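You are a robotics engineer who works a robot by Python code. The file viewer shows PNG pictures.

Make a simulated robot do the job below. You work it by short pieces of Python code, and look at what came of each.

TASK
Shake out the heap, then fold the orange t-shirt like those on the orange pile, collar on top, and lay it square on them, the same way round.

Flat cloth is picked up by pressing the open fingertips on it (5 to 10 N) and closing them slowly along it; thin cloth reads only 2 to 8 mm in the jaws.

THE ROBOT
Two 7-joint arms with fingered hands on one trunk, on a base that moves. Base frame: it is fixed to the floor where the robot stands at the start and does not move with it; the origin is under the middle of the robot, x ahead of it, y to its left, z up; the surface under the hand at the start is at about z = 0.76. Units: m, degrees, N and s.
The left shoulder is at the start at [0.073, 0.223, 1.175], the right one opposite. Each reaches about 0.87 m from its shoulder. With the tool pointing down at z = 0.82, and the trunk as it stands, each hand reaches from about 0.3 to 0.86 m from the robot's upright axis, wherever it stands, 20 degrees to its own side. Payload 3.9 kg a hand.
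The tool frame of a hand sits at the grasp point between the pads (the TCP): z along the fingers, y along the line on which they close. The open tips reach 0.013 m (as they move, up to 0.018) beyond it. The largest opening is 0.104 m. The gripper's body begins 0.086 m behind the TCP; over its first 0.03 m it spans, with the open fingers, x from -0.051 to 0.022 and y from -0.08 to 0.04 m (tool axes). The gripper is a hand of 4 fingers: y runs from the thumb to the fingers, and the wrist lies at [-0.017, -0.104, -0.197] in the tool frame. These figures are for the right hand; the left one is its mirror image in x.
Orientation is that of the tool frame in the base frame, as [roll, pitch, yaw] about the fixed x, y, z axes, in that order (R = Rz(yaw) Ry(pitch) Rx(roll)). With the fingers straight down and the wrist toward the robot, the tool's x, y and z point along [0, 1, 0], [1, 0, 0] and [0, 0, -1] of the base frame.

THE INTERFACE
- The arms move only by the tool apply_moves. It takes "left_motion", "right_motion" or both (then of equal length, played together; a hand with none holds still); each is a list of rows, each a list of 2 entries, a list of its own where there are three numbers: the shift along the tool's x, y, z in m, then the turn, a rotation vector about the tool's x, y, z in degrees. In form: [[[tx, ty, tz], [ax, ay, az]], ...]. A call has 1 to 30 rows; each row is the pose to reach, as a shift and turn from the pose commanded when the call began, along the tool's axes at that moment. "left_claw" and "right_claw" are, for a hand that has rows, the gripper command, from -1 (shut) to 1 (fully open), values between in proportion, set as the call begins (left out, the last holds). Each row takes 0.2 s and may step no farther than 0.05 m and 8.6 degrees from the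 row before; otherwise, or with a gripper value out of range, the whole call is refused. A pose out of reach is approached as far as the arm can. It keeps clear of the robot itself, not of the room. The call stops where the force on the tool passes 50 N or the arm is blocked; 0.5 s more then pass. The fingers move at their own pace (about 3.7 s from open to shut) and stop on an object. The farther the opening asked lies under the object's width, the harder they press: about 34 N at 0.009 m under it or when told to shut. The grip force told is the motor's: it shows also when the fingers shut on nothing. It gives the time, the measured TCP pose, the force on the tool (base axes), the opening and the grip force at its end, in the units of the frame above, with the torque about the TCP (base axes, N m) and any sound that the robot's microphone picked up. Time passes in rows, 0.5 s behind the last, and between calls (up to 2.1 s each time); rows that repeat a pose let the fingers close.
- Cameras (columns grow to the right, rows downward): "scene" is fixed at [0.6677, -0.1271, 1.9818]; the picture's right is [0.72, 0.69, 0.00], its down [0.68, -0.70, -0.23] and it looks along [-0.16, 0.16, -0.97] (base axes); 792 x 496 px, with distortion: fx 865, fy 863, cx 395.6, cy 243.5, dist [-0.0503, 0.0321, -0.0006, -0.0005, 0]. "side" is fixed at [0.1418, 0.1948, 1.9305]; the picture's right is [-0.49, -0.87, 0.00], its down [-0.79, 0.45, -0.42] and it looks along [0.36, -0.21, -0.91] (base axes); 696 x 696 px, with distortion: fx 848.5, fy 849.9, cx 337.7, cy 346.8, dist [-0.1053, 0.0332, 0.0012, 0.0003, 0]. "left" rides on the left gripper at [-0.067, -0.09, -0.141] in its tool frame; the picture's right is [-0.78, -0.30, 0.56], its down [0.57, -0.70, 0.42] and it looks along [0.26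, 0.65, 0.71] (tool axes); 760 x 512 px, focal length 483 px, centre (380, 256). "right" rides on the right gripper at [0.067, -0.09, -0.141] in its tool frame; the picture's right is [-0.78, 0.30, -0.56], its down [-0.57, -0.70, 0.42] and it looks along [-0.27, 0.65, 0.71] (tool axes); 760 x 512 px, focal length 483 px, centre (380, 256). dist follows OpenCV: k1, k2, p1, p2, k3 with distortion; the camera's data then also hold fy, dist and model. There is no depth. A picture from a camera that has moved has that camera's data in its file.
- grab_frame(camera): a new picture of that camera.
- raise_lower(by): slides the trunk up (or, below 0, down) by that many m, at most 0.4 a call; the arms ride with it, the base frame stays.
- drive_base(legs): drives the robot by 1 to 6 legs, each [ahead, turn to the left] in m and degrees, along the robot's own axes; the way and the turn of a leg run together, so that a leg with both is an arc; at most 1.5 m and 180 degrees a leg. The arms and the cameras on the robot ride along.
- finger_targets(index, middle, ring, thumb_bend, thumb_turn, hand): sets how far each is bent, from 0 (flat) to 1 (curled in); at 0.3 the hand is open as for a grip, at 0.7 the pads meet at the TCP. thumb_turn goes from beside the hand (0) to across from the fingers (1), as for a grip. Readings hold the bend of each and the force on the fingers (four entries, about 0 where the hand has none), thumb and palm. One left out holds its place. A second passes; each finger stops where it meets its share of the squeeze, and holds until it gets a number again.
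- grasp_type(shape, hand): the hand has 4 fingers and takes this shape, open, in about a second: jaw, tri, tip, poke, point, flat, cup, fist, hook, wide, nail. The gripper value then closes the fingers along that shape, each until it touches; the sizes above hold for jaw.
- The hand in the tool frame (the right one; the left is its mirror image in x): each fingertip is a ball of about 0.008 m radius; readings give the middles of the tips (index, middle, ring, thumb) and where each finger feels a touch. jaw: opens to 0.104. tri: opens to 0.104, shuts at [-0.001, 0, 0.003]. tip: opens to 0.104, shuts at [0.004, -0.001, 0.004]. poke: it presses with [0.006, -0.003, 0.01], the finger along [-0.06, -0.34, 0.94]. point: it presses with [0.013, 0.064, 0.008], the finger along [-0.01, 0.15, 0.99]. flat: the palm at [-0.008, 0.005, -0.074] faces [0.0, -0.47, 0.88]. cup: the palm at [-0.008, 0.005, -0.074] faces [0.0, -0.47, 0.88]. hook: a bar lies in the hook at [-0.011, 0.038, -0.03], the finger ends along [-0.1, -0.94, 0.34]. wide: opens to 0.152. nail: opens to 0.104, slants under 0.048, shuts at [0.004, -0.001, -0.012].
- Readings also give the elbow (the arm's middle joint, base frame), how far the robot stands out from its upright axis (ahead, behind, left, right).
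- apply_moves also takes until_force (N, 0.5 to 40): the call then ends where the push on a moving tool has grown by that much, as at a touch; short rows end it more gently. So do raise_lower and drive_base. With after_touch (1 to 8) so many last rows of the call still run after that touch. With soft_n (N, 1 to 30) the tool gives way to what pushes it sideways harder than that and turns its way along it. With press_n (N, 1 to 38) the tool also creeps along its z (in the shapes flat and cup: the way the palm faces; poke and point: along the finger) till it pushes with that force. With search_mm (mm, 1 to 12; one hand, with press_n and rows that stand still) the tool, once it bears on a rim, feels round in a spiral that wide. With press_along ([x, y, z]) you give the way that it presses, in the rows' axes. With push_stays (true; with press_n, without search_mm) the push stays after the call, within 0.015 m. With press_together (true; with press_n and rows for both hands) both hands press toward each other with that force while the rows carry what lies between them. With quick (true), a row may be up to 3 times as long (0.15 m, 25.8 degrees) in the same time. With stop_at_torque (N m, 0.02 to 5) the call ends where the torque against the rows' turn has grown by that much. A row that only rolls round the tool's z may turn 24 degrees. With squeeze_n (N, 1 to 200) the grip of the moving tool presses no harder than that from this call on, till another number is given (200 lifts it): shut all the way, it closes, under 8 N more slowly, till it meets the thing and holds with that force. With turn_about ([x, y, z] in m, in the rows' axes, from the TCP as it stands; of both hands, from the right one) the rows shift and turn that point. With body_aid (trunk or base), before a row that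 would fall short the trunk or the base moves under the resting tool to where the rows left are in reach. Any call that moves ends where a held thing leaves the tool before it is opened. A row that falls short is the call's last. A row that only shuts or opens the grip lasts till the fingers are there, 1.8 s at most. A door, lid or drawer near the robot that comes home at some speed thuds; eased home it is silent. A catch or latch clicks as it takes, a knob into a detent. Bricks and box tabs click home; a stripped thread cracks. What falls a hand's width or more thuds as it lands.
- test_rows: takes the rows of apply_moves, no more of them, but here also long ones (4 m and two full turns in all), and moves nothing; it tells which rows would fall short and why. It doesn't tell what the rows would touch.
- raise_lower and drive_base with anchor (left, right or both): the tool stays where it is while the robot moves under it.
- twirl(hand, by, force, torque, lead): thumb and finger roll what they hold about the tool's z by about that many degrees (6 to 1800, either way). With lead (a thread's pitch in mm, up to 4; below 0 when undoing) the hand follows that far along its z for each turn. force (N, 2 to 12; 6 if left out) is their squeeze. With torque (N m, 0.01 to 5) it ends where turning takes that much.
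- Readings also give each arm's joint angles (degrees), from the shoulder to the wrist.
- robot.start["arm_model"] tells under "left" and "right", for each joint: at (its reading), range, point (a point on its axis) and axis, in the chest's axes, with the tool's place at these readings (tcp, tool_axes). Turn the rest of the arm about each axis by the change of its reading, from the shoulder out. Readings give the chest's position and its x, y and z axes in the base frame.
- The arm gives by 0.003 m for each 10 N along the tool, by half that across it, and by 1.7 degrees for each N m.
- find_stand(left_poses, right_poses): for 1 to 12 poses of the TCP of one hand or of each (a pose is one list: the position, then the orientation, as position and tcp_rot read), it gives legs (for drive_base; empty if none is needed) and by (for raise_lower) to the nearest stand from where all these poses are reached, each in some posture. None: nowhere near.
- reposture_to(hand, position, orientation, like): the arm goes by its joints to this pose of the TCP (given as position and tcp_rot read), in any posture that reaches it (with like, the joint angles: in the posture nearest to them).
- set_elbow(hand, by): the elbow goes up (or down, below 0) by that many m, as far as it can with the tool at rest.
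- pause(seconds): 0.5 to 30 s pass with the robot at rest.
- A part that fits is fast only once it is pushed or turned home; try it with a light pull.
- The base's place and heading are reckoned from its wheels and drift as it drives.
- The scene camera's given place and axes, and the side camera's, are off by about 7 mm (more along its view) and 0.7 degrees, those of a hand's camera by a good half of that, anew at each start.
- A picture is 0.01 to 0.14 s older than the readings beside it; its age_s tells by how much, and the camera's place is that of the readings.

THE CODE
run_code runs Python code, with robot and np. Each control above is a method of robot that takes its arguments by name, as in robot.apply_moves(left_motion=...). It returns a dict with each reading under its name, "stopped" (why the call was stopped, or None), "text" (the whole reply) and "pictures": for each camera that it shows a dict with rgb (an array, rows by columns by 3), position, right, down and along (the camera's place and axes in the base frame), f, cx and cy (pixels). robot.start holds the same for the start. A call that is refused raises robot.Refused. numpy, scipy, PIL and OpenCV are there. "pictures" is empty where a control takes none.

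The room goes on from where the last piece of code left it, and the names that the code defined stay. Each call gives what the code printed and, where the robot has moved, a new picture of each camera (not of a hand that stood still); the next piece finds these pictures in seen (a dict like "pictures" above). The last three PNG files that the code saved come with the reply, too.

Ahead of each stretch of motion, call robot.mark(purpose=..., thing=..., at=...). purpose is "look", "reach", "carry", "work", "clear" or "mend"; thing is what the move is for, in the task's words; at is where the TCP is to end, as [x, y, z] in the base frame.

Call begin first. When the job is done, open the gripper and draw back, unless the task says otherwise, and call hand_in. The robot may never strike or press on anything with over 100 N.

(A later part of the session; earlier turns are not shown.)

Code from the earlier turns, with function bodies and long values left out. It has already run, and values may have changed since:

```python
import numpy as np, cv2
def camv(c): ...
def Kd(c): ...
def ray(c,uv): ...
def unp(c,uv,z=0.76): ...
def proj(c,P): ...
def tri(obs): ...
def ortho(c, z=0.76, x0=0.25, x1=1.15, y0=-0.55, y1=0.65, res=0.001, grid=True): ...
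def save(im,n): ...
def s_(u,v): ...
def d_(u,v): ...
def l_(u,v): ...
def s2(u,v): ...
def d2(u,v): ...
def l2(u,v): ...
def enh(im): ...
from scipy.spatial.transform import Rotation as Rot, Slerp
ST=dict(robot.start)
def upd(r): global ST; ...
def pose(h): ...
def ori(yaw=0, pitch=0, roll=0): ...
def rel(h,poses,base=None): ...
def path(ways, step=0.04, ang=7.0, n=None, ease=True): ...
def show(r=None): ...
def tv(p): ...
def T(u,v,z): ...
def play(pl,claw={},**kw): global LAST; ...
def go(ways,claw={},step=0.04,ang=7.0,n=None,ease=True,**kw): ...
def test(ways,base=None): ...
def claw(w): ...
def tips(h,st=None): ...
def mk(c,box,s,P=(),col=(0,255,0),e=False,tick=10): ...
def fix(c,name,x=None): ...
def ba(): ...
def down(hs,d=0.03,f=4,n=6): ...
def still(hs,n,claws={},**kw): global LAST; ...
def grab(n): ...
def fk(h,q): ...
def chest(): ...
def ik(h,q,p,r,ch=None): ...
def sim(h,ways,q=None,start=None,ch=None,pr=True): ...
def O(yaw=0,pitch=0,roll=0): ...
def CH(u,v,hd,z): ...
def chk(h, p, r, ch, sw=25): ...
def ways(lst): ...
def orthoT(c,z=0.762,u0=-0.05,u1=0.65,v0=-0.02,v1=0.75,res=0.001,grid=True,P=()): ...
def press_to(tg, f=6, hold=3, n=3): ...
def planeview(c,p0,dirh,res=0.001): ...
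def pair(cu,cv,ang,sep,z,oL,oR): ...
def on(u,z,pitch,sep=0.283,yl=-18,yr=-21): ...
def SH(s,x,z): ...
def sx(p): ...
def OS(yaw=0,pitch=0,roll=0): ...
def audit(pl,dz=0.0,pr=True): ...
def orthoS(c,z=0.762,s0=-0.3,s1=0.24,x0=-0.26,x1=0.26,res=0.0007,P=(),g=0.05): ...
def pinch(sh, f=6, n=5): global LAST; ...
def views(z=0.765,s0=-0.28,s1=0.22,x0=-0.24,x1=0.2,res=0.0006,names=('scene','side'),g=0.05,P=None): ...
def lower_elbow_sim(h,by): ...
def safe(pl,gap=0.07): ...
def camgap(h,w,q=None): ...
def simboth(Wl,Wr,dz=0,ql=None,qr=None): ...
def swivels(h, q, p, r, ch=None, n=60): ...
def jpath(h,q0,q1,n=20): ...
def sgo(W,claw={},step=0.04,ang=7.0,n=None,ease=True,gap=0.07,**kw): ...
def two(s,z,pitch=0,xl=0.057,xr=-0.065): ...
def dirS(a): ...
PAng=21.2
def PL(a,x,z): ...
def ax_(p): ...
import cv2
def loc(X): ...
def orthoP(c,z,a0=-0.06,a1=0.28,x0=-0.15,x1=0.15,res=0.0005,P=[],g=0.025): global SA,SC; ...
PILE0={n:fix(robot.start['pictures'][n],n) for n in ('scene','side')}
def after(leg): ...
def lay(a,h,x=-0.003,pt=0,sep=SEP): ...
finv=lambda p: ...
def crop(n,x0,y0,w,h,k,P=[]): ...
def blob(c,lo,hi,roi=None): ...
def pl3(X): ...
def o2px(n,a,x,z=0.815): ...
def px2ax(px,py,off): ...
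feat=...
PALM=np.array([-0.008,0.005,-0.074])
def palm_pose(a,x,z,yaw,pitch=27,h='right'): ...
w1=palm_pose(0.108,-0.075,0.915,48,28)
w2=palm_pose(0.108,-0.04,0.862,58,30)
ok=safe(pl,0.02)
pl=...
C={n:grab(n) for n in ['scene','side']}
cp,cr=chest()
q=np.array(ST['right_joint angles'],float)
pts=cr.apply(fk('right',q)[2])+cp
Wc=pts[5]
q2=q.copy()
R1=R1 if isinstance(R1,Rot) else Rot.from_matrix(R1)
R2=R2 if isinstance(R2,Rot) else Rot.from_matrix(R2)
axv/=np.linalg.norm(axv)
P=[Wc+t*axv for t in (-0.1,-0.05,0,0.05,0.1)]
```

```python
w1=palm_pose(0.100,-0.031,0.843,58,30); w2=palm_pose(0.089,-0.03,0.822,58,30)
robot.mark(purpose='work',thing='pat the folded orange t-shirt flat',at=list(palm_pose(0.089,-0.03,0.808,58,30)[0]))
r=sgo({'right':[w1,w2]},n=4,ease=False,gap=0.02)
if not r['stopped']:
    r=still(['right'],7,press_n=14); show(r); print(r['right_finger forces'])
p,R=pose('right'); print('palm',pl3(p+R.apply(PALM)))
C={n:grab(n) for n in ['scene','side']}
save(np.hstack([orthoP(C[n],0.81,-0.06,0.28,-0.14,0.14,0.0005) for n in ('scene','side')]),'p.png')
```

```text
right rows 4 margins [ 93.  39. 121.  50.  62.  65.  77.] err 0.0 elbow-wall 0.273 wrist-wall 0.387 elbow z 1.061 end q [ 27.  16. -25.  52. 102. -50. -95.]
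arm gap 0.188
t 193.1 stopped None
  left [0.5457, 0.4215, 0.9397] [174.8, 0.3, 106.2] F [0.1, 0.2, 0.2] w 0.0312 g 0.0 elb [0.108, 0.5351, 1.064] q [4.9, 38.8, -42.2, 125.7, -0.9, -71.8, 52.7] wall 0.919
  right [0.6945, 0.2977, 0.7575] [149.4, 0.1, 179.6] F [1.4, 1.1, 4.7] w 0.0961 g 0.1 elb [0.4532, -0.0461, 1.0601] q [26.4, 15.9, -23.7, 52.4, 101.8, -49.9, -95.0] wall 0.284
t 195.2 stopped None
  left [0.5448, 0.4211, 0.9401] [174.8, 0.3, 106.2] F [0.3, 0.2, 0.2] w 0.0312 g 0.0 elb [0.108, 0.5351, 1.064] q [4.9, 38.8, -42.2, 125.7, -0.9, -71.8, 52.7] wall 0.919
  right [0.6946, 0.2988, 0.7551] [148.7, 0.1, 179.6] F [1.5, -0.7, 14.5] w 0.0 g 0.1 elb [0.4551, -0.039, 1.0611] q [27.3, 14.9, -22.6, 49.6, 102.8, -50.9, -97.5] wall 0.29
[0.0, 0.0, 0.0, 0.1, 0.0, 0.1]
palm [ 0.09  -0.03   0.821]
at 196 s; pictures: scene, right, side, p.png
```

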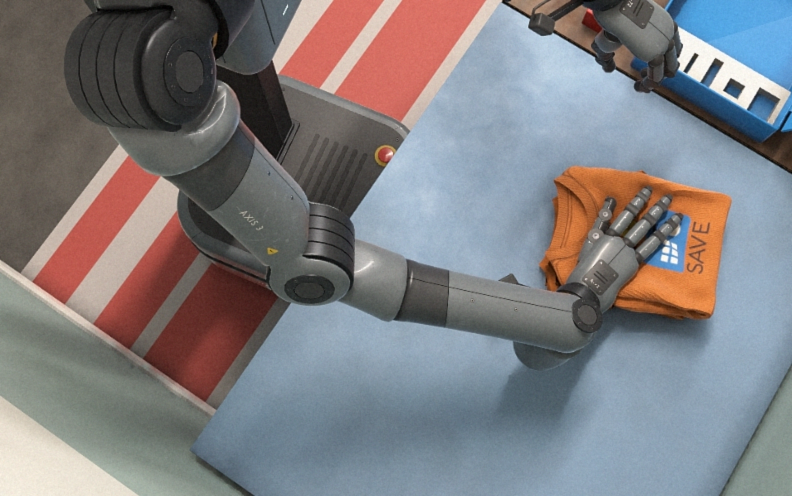

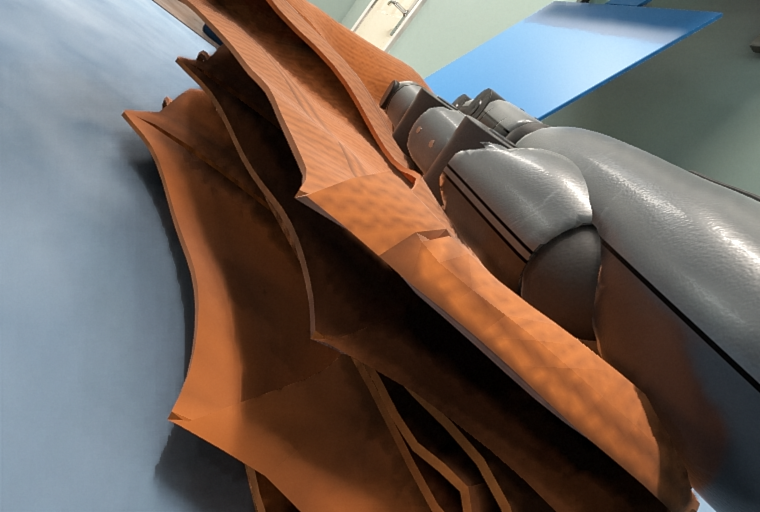

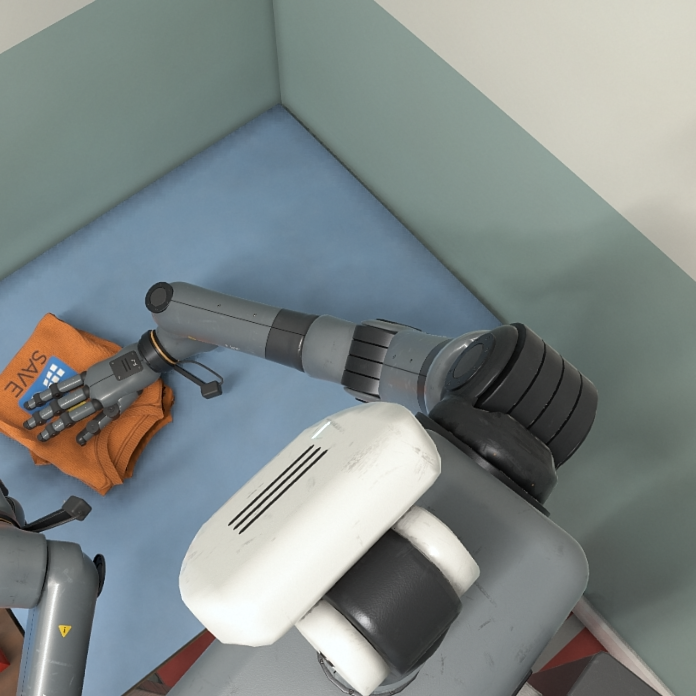

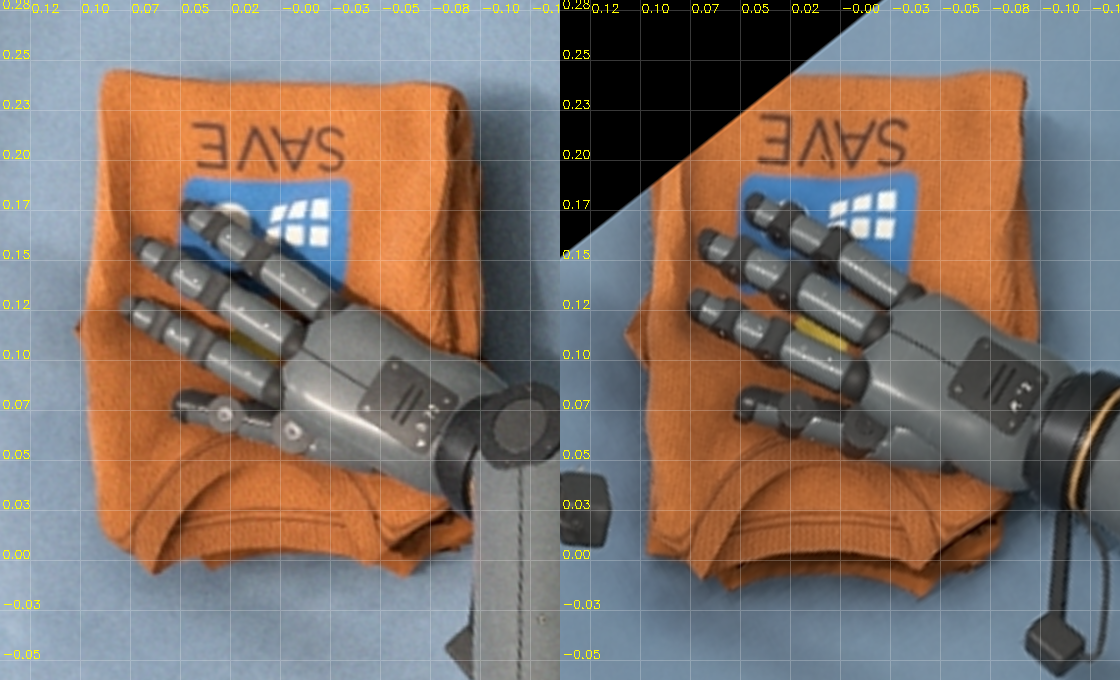

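```python
w1=palm_pose(0.09,-0.032,0.87,58,30); w2=palm_pose(0.085,-0.09,0.94,48,26); w3=palm_pose(0.04,-0.2,1.0,22,16)
robot.mark(purpose='clear',thing='folded orange t-shirt on the pile',at=list(w3[0]))
pl=path({'right':[w1,w2,w3]},0.035,7.0)
if safe(pl,0.02):
    r=play(pl); show(r)
    C={n:grab(n) for n in ['scene','side','left','right']}
    save(np.hstack([orthoP(C[n],0.815,-0.06,0.28,-0.14,0.14,0.0005) for n in ('scene','side')]),'p.png')
    save(np.hstack([crop('scene',520,140,230,200,3.5),crop('side',0,300,200,200,3.5)]),'q.png')
```

```text
right rows 10 margins [ 68.  41. 118.  33.  63.  66.  81.] err 0.0 elbow-wall 0.115 wrist-wall 0.265 elbow z 1.059 end q [  2.  47. -19. 111.  50. -41.  -7.]
arm gap 0.173
at 196 s; pictures: none, as the robot has not moved
```

```python
for a,x,z,y,pt in [(0.09,-0.14,1.0,20,12),(0.12,-0.16,1.0,15,10),(0.12,-0.15,1.03,10,5),(0.14,-0.17,1.0,10,5)]:
    w2=palm_pose(0.095,-0.06,0.93,46,25); w3=palm_pose(a,x,z,y,pt)
    print((a,x,z,y,pt),pl3(w3[0])); audit(path({'right':[w1,w2,w3]},0.035,7.0))
```

```text
(0.09, -0.14, 1.0, 20, 12) [ 0.097 -0.129  0.927]
right rows 9 margins [ 78.  41. 115.  39.  63.  66.  81.] err 0.0 elbow-wall 0.173 wrist-wall 0.346 elbow z 1.059 end q [ 12.  36. -25. 105.  36. -49.   2.]
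arm gap 0.172 ok True
(0.12, -0.16, 1.0, 15, 10) [ 0.126 -0.15   0.926]
right rows 10 margins [ 82.  41. 115.  45.  63.  64.  81.] err 0.0 elbow-wall 0.183 wrist-wall 0.349 elbow z 1.059 end q [ 17.  34. -25.  98.  34. -51.   6.]
arm gap 0.171 ok True
(0.12, -0.15, 1.03, 10, 5) [ 0.12  -0.142  0.956]
right rows 11 margins [ 83.  41. 115.  42.  63.  53.  81.] err 0.0 elbow-wall 0.184 wrist-wall 0.369 elbow z 1.059 end q [ 20.  33. -25. 102.  30. -62.  15.]
arm gap 0.172 ok True
(0.14, -0.17, 1.0, 10, 5) [ 0.14  -0.162  0.926]
right rows 11 margins [ 84.  41. 115.  47.  63.  58.  81.] err 0.0 elbow-wall 0.186 wrist-wall 0.361 elbow z 1.059 end q [ 22.  32. -26.  93.  32. -57.  11.]
arm gap 0.171 ok True
at 196 s; pictures: none, as the robot has not moved
```

```python
w2=palm_pose(0.098,-0.065,0.93,46,25); w3=palm_pose(0.125,-0.18,1.03,12,8)
robot.mark(purpose='clear',thing='folded orange t-shirt on the pile',at=list(w3[0]))
r=sgo({'right':[w1,w2,w3]},step=0.035,gap=0.02)
C={n:grab(n) for n in ['scene','side','left','right']}
save(np.hstack([orthoP(C[n],0.815,-0.06,0.28,-0.14,0.14,0.0005) for n in ('scene','side')]),'p.png')
save(np.hstack([crop('scene',520,140,230,200,3.5),crop('side',0,300,200,200,3.5)]),'q.png')
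save(C['left']['rgb'],'l.png')
```

```text
right rows 11 margins [ 83.  41. 115.  44.  63.  59.  81.] err 0.0 elbow-wall 0.178 wrist-wall 0.339 elbow z 1.059 end q [ 20.  37. -24.  99.  36. -56.   9.]
arm gap 0.172
t 199.0 stopped None
  left [0.5465, 0.4217, 0.9394] [174.8, 0.3, 106.2] F [0.0, 0.1, 0.5] w 0.0312 g 0.1 elb [0.108, 0.5351, 1.064] q [4.9, 38.8, -42.2, 125.6, -0.8, -71.8, 52.7] wall 0.919
  right [0.8091, 0.1679, 0.9515] [172.8, 0.9, 133.7] F [0.3, 0.0, 0.2] w 0.0 g 0.0 elb [0.452, -0.142, 1.0781] q [19.5, 34.0, -22.5, 99.0, 33.0, -58.3, 8.2] wall 0.19
at 199 s; pictures: scene, right, side, p.png, q.png, l.png
```

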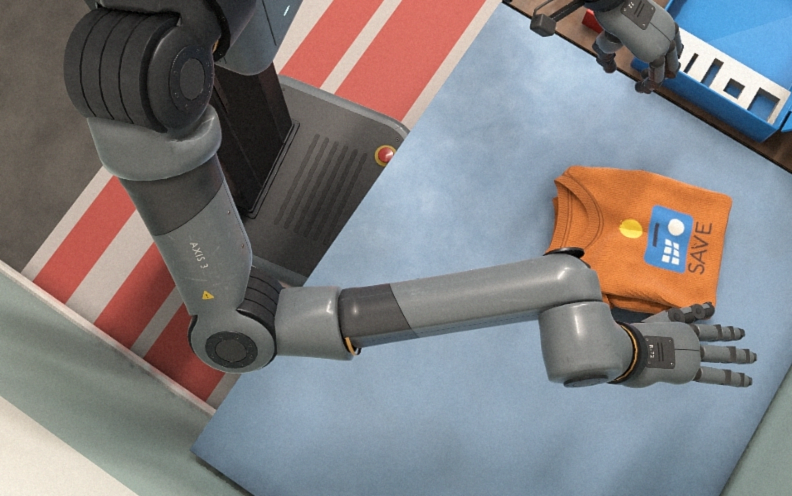

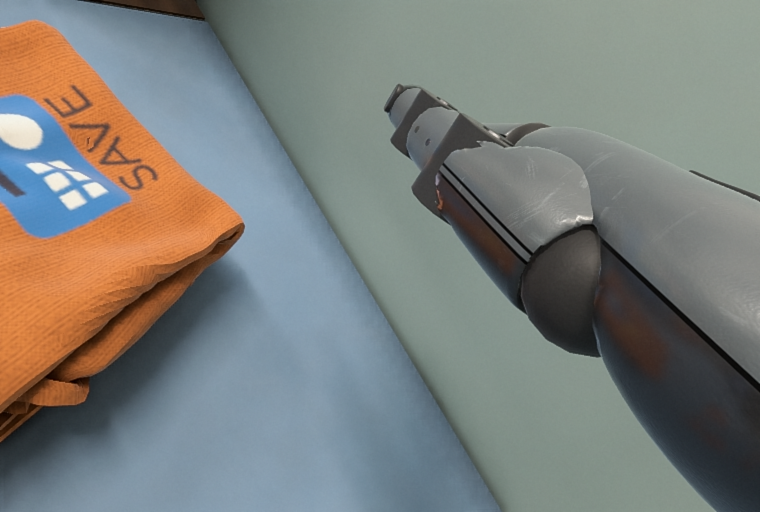

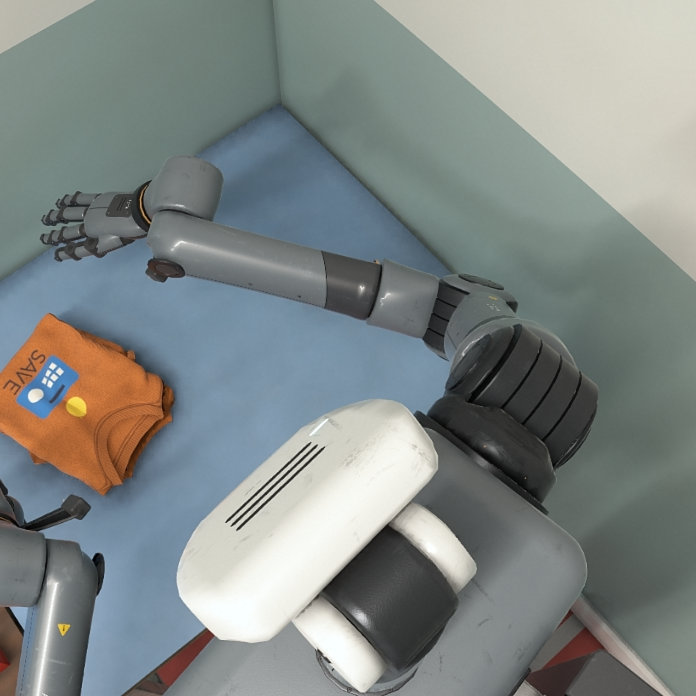

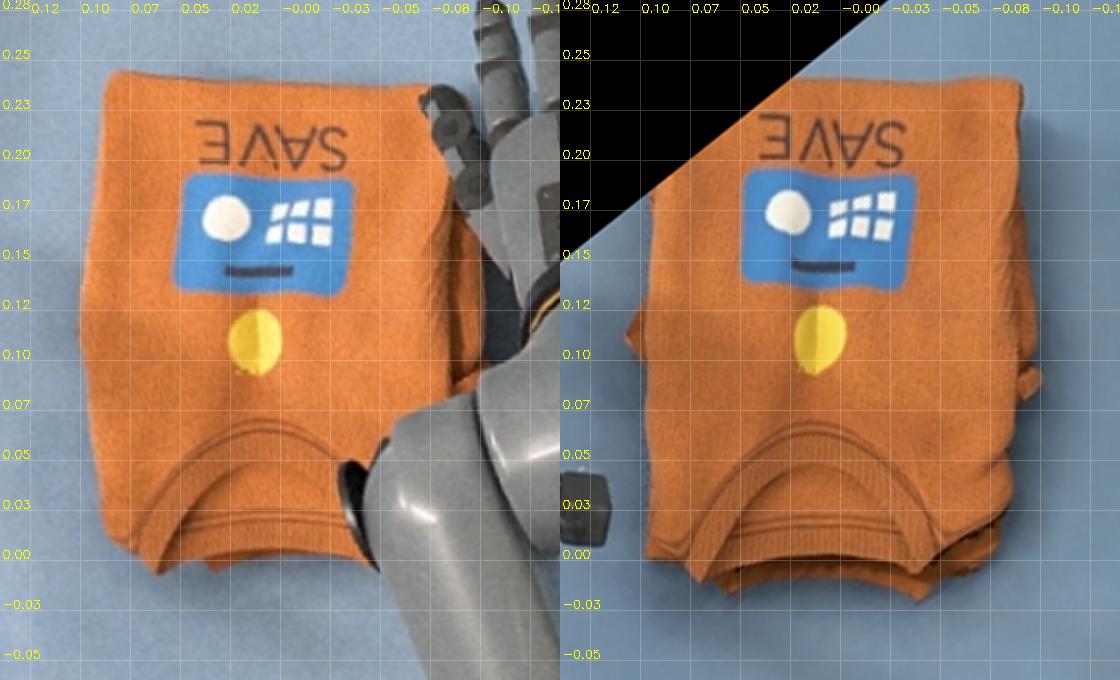

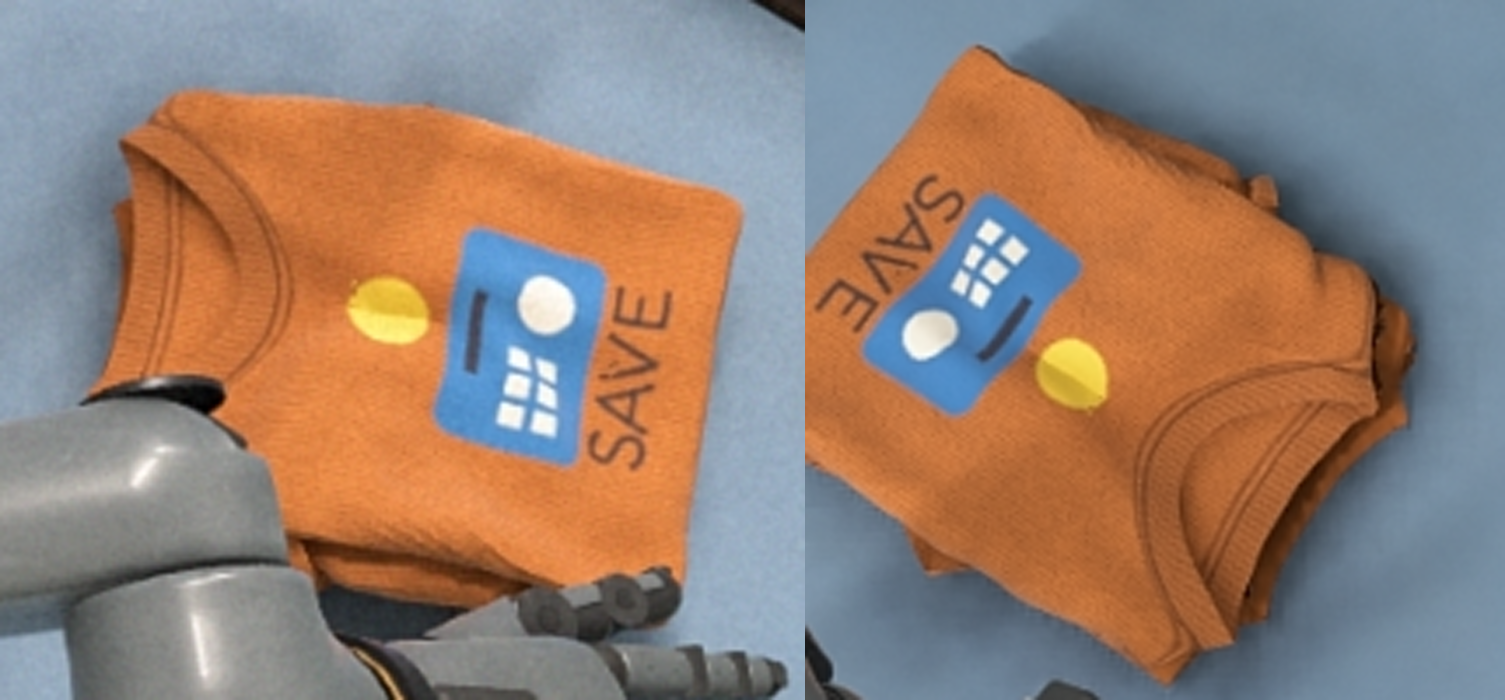

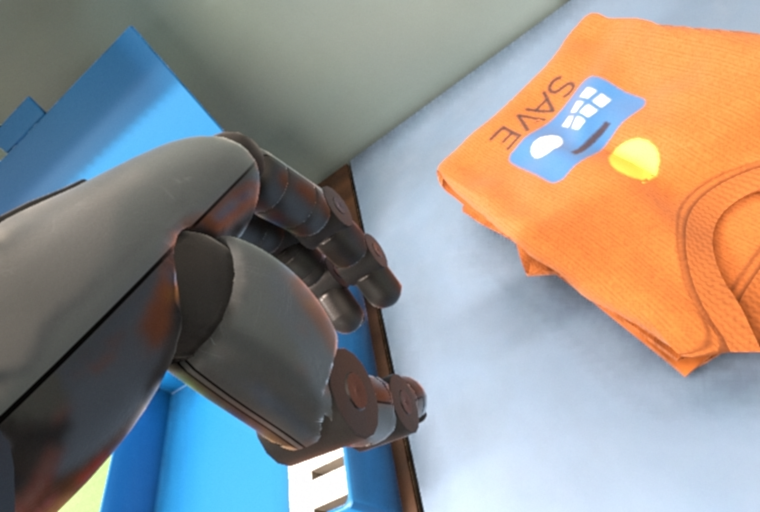

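```python
feat={'sun':((255,342),(820,339)),'disc':((226,218),(788,212)),'barL':((225,271),(791,265)),'barR':((293,271),(855,266)),'tipL':((158,575),(703,582)),'neck':((259,420),(812,422)),'blueNR':((343,294),(903,288)),'blueNL':((176,288),(745,281)),'S':((346,122),(905,121)),'E':((197,122),(760,116))}
for k,(p1,p2) in feat.items():
    X,res=tri([(C['scene'],o2px('scene',*px2ax(*p1,0))),(C['side'],o2px('side',*px2ax(*p2,560)))]); print(k,pl3(X),res)
for k,o in {'tabL':[('side',(34.3,463.4)),('left',(527,274))],'tabR':[('side',(132.6,350.3)),('right',(86,401))]}.items():
    X,res=tri([(C[n],uv) for n,uv in o]); print(k,pl3(X),res)
save(np.hstack([crop('left',420,150,300,240,3),crop('right',0,215,260,240,3)]),'q.png')
```

```text
sun [0.108 0.011 0.82 ] [array([ 0., -0.]), array([0., 0.])]
disc [0.171 0.026 0.819] [array([ 0.7, -0.3]), array([0.7, 0.1])]
barL [0.143 0.025 0.822] [array([ 0.4, -0.1]), array([0.4, 0.1])]
barR [ 0.144 -0.007  0.819] [array([ 0.6, -0.2]), array([0.6, 0.1])]
tipL [-0.005  0.067  0.799] [array([ 0.1, -0. ]), array([0.2, 0. ])]
neck [0.072 0.013 0.808] [array([ 0.3, -0.1]), array([0.3, 0. ])]
blueNR [ 0.134 -0.031  0.817] [array([ 0.9, -0.3]), array([0.9, 0.1])]
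blueNL [0.134 0.049 0.825] [array([ 0.3, -0.1]), array([0.3, 0. ])]
S [ 0.219 -0.033  0.815] [array([ 0.2, -0.1]), array([0.2, 0. ])]
E [0.218 0.04  0.82 ] [array([ 0.6, -0.2]), array([0.6, 0.1])]
tabL [0.123 0.107 0.793] [array([-0.5,  0.4]), array([ 1.1, -0.7])]
tabR [ 0.1   -0.104  0.803] [array([-2.8, -0.9]), array([-5.5,  8.6])]
at 199 s; pictures: q.png
```

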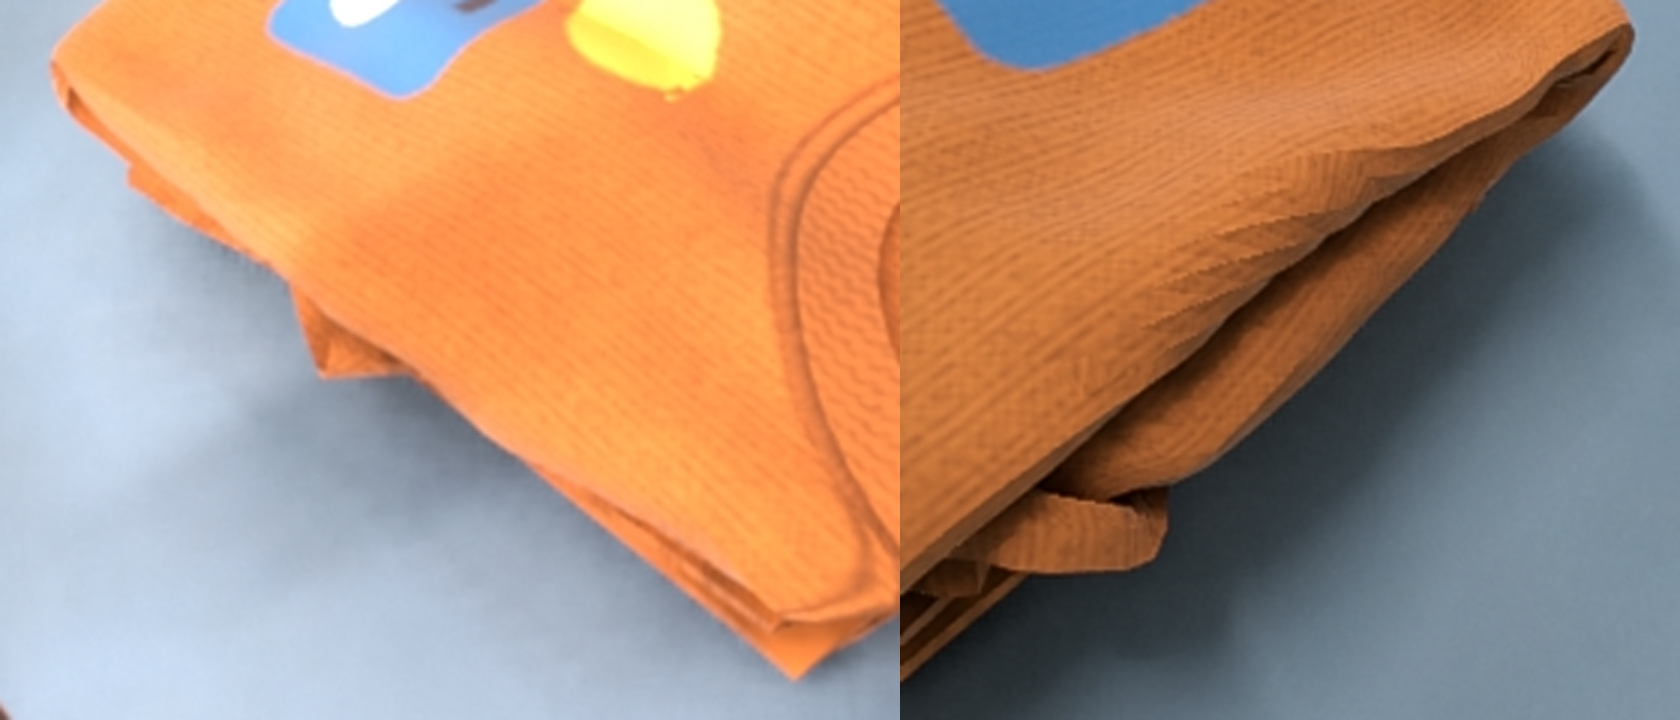

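```python
pL,rL=pose('left'); pR,rR=pose('right')
W={'left':[(PL(0.06,0.20,0.99),rL)],'right':[(pR+np.array([0,0,0.04]),rR)]}
robot.mark(purpose='clear',thing='folded orange t-shirt on the pile',at=list(W['left'][0][0]))
r=sgo(W,{'left':1.0,'right':1.0},n=6,gap=0.02)
C={n:grab(n) for n in ['scene','side','left','right']}
print(ST['left_gripper_width'],ST['right_gripper_width'],ST['right_shape'],ST['right_bend'])
a=np.hstack([PILE0['scene']['rgb'],C['scene']['rgb']]); save(a,'cmp.png')
ims=[]
for n in ('scene','side'):
    im=orthoP(C[n],0.81,-0.06,0.28,-0.14,0.14,0.0005).copy()
    ol=np.array([(0.217,0.091),(0.223,0.004),(0.216,-0.081),(0.025,-0.085),(-0.002,-0.05),(0.01,0),(0.002,0.05),(0.026,0.094)])
    cv2.polylines(im,[np.c_[(0.14-ol[:,1])/0.0005,(0.28-ol[:,0])/0.0005].astype(np.int32)],True,(0,255,0),1); ims.append(im)
save(np.hstack(ims),'p.png')
```

```text
left rows 6 margins [ 71.  62. 105.  14. 157.  38. 120.] err 0.0001 elbow-wall 0.92 wrist-wall 0.734 elbow z 1.065 end q [  9.  41. -36. 130.   7. -77.  50.]
right rows 6 margins [ 86.  57. 125.  41. 129.  52. 162.] err 0.0001 elbow-wall 0.185 wrist-wall 0.346 elbow z 1.079 end q [ 21.  36. -21. 103.  35. -63.  10.]
arm gap 0.237
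t 200.7 stopped None
  left [0.5559, 0.4447, 0.9903] [174.8, 0.3, 106.2] F [-0.1, 0.2, 0.4] w 0.103 g 0.1 elb [0.124, 0.5528, 1.077] q [9.0, 41.4, -36.5, 129.8, 7.9, -77.4, 49.9] wall 0.933
  right [0.8091, 0.1685, 0.9911] [172.8, 0.9, 133.9] F [0.4, 0.4, 0.0] w 0.0 g 0.0 elb [0.462, -0.1451, 1.0868] q [21.5, 35.6, -20.7, 102.8, 35.0, -63.4, 9.4] wall 0.185
0.103 0.0 flat [0.0, 0.01, 0.0, 0.7, 0.0]
at 201 s; pictures: scene, right, left, side, cmp.png, p.png
```

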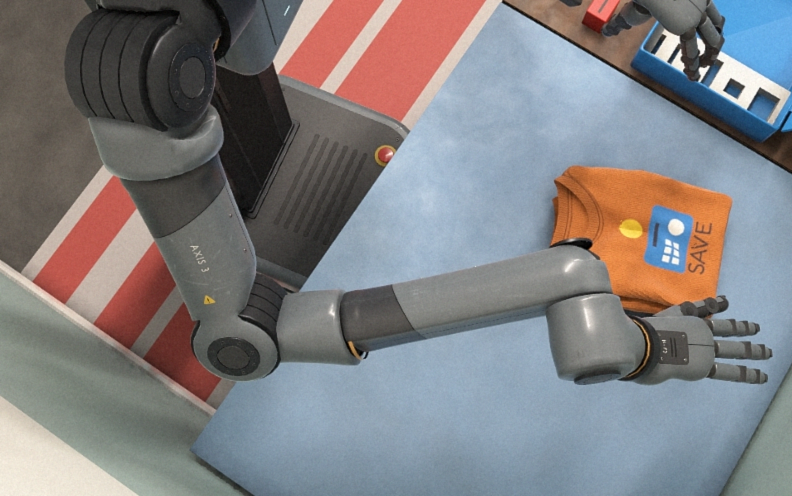

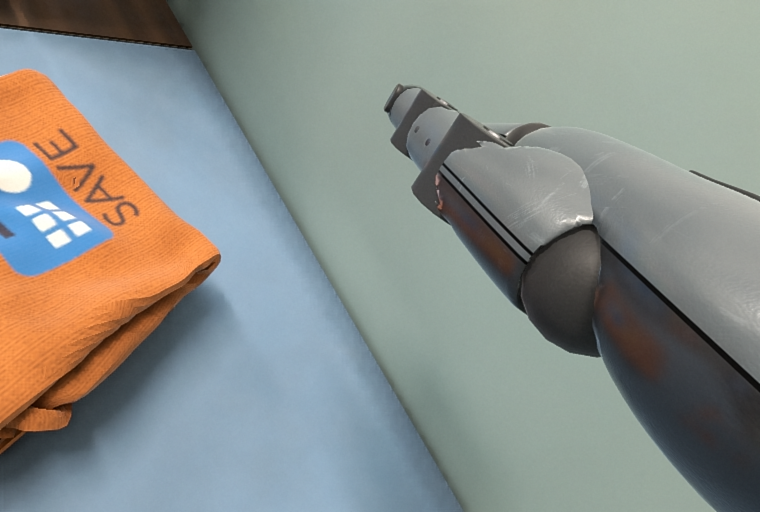

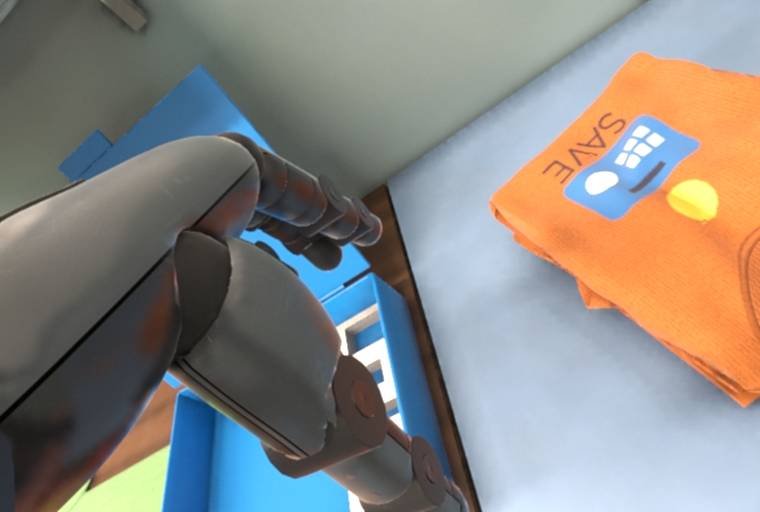

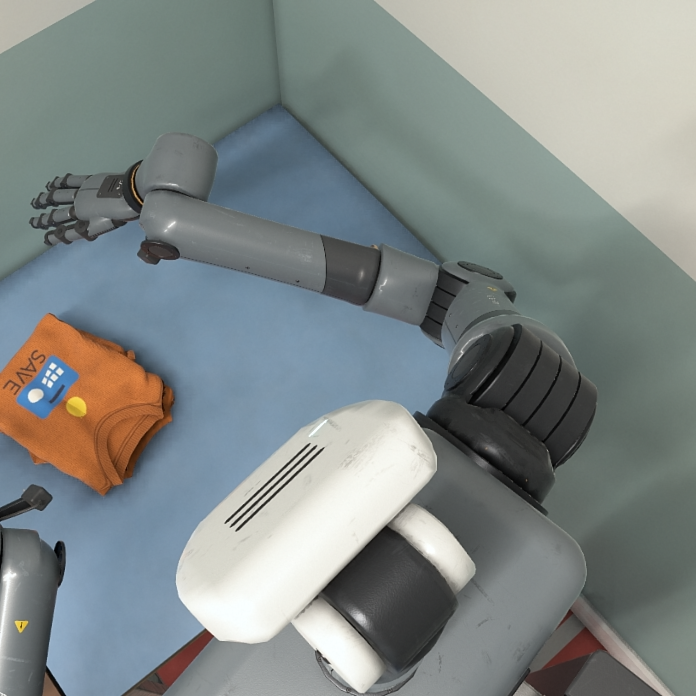

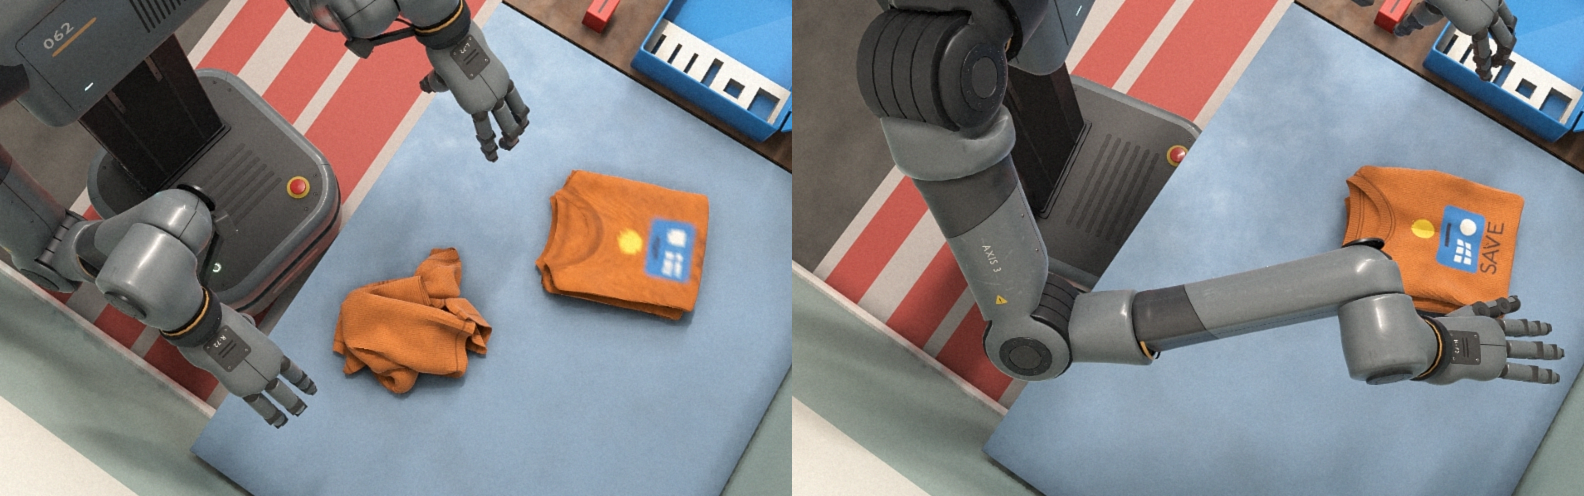

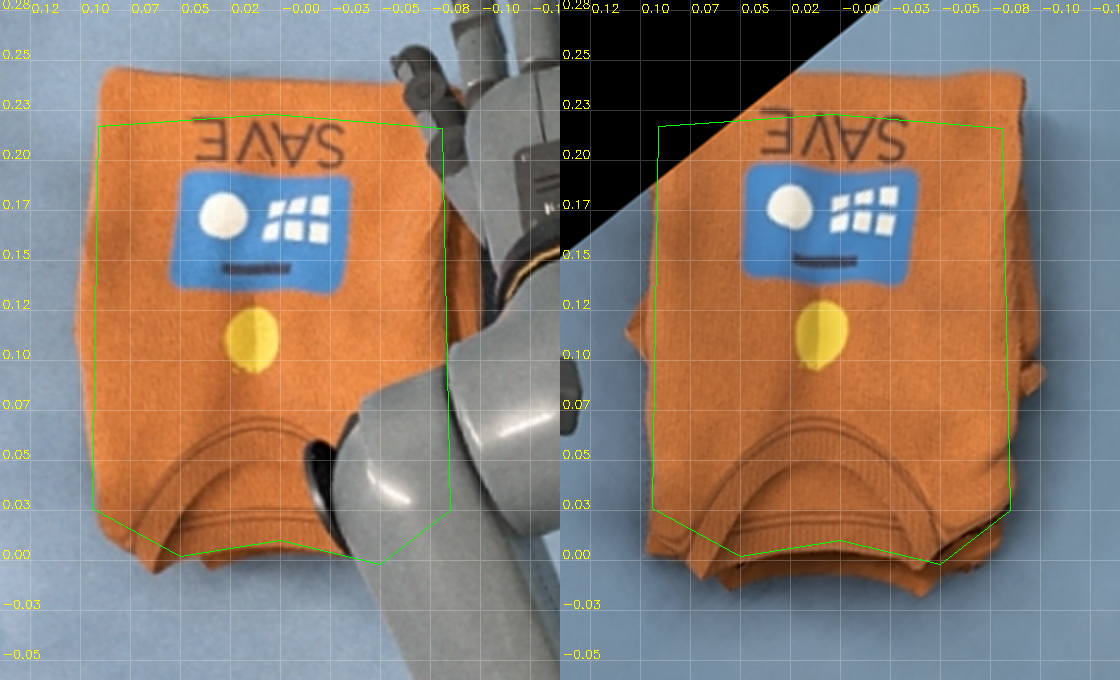

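Request:
hand_in()

```text
Handed in.
```

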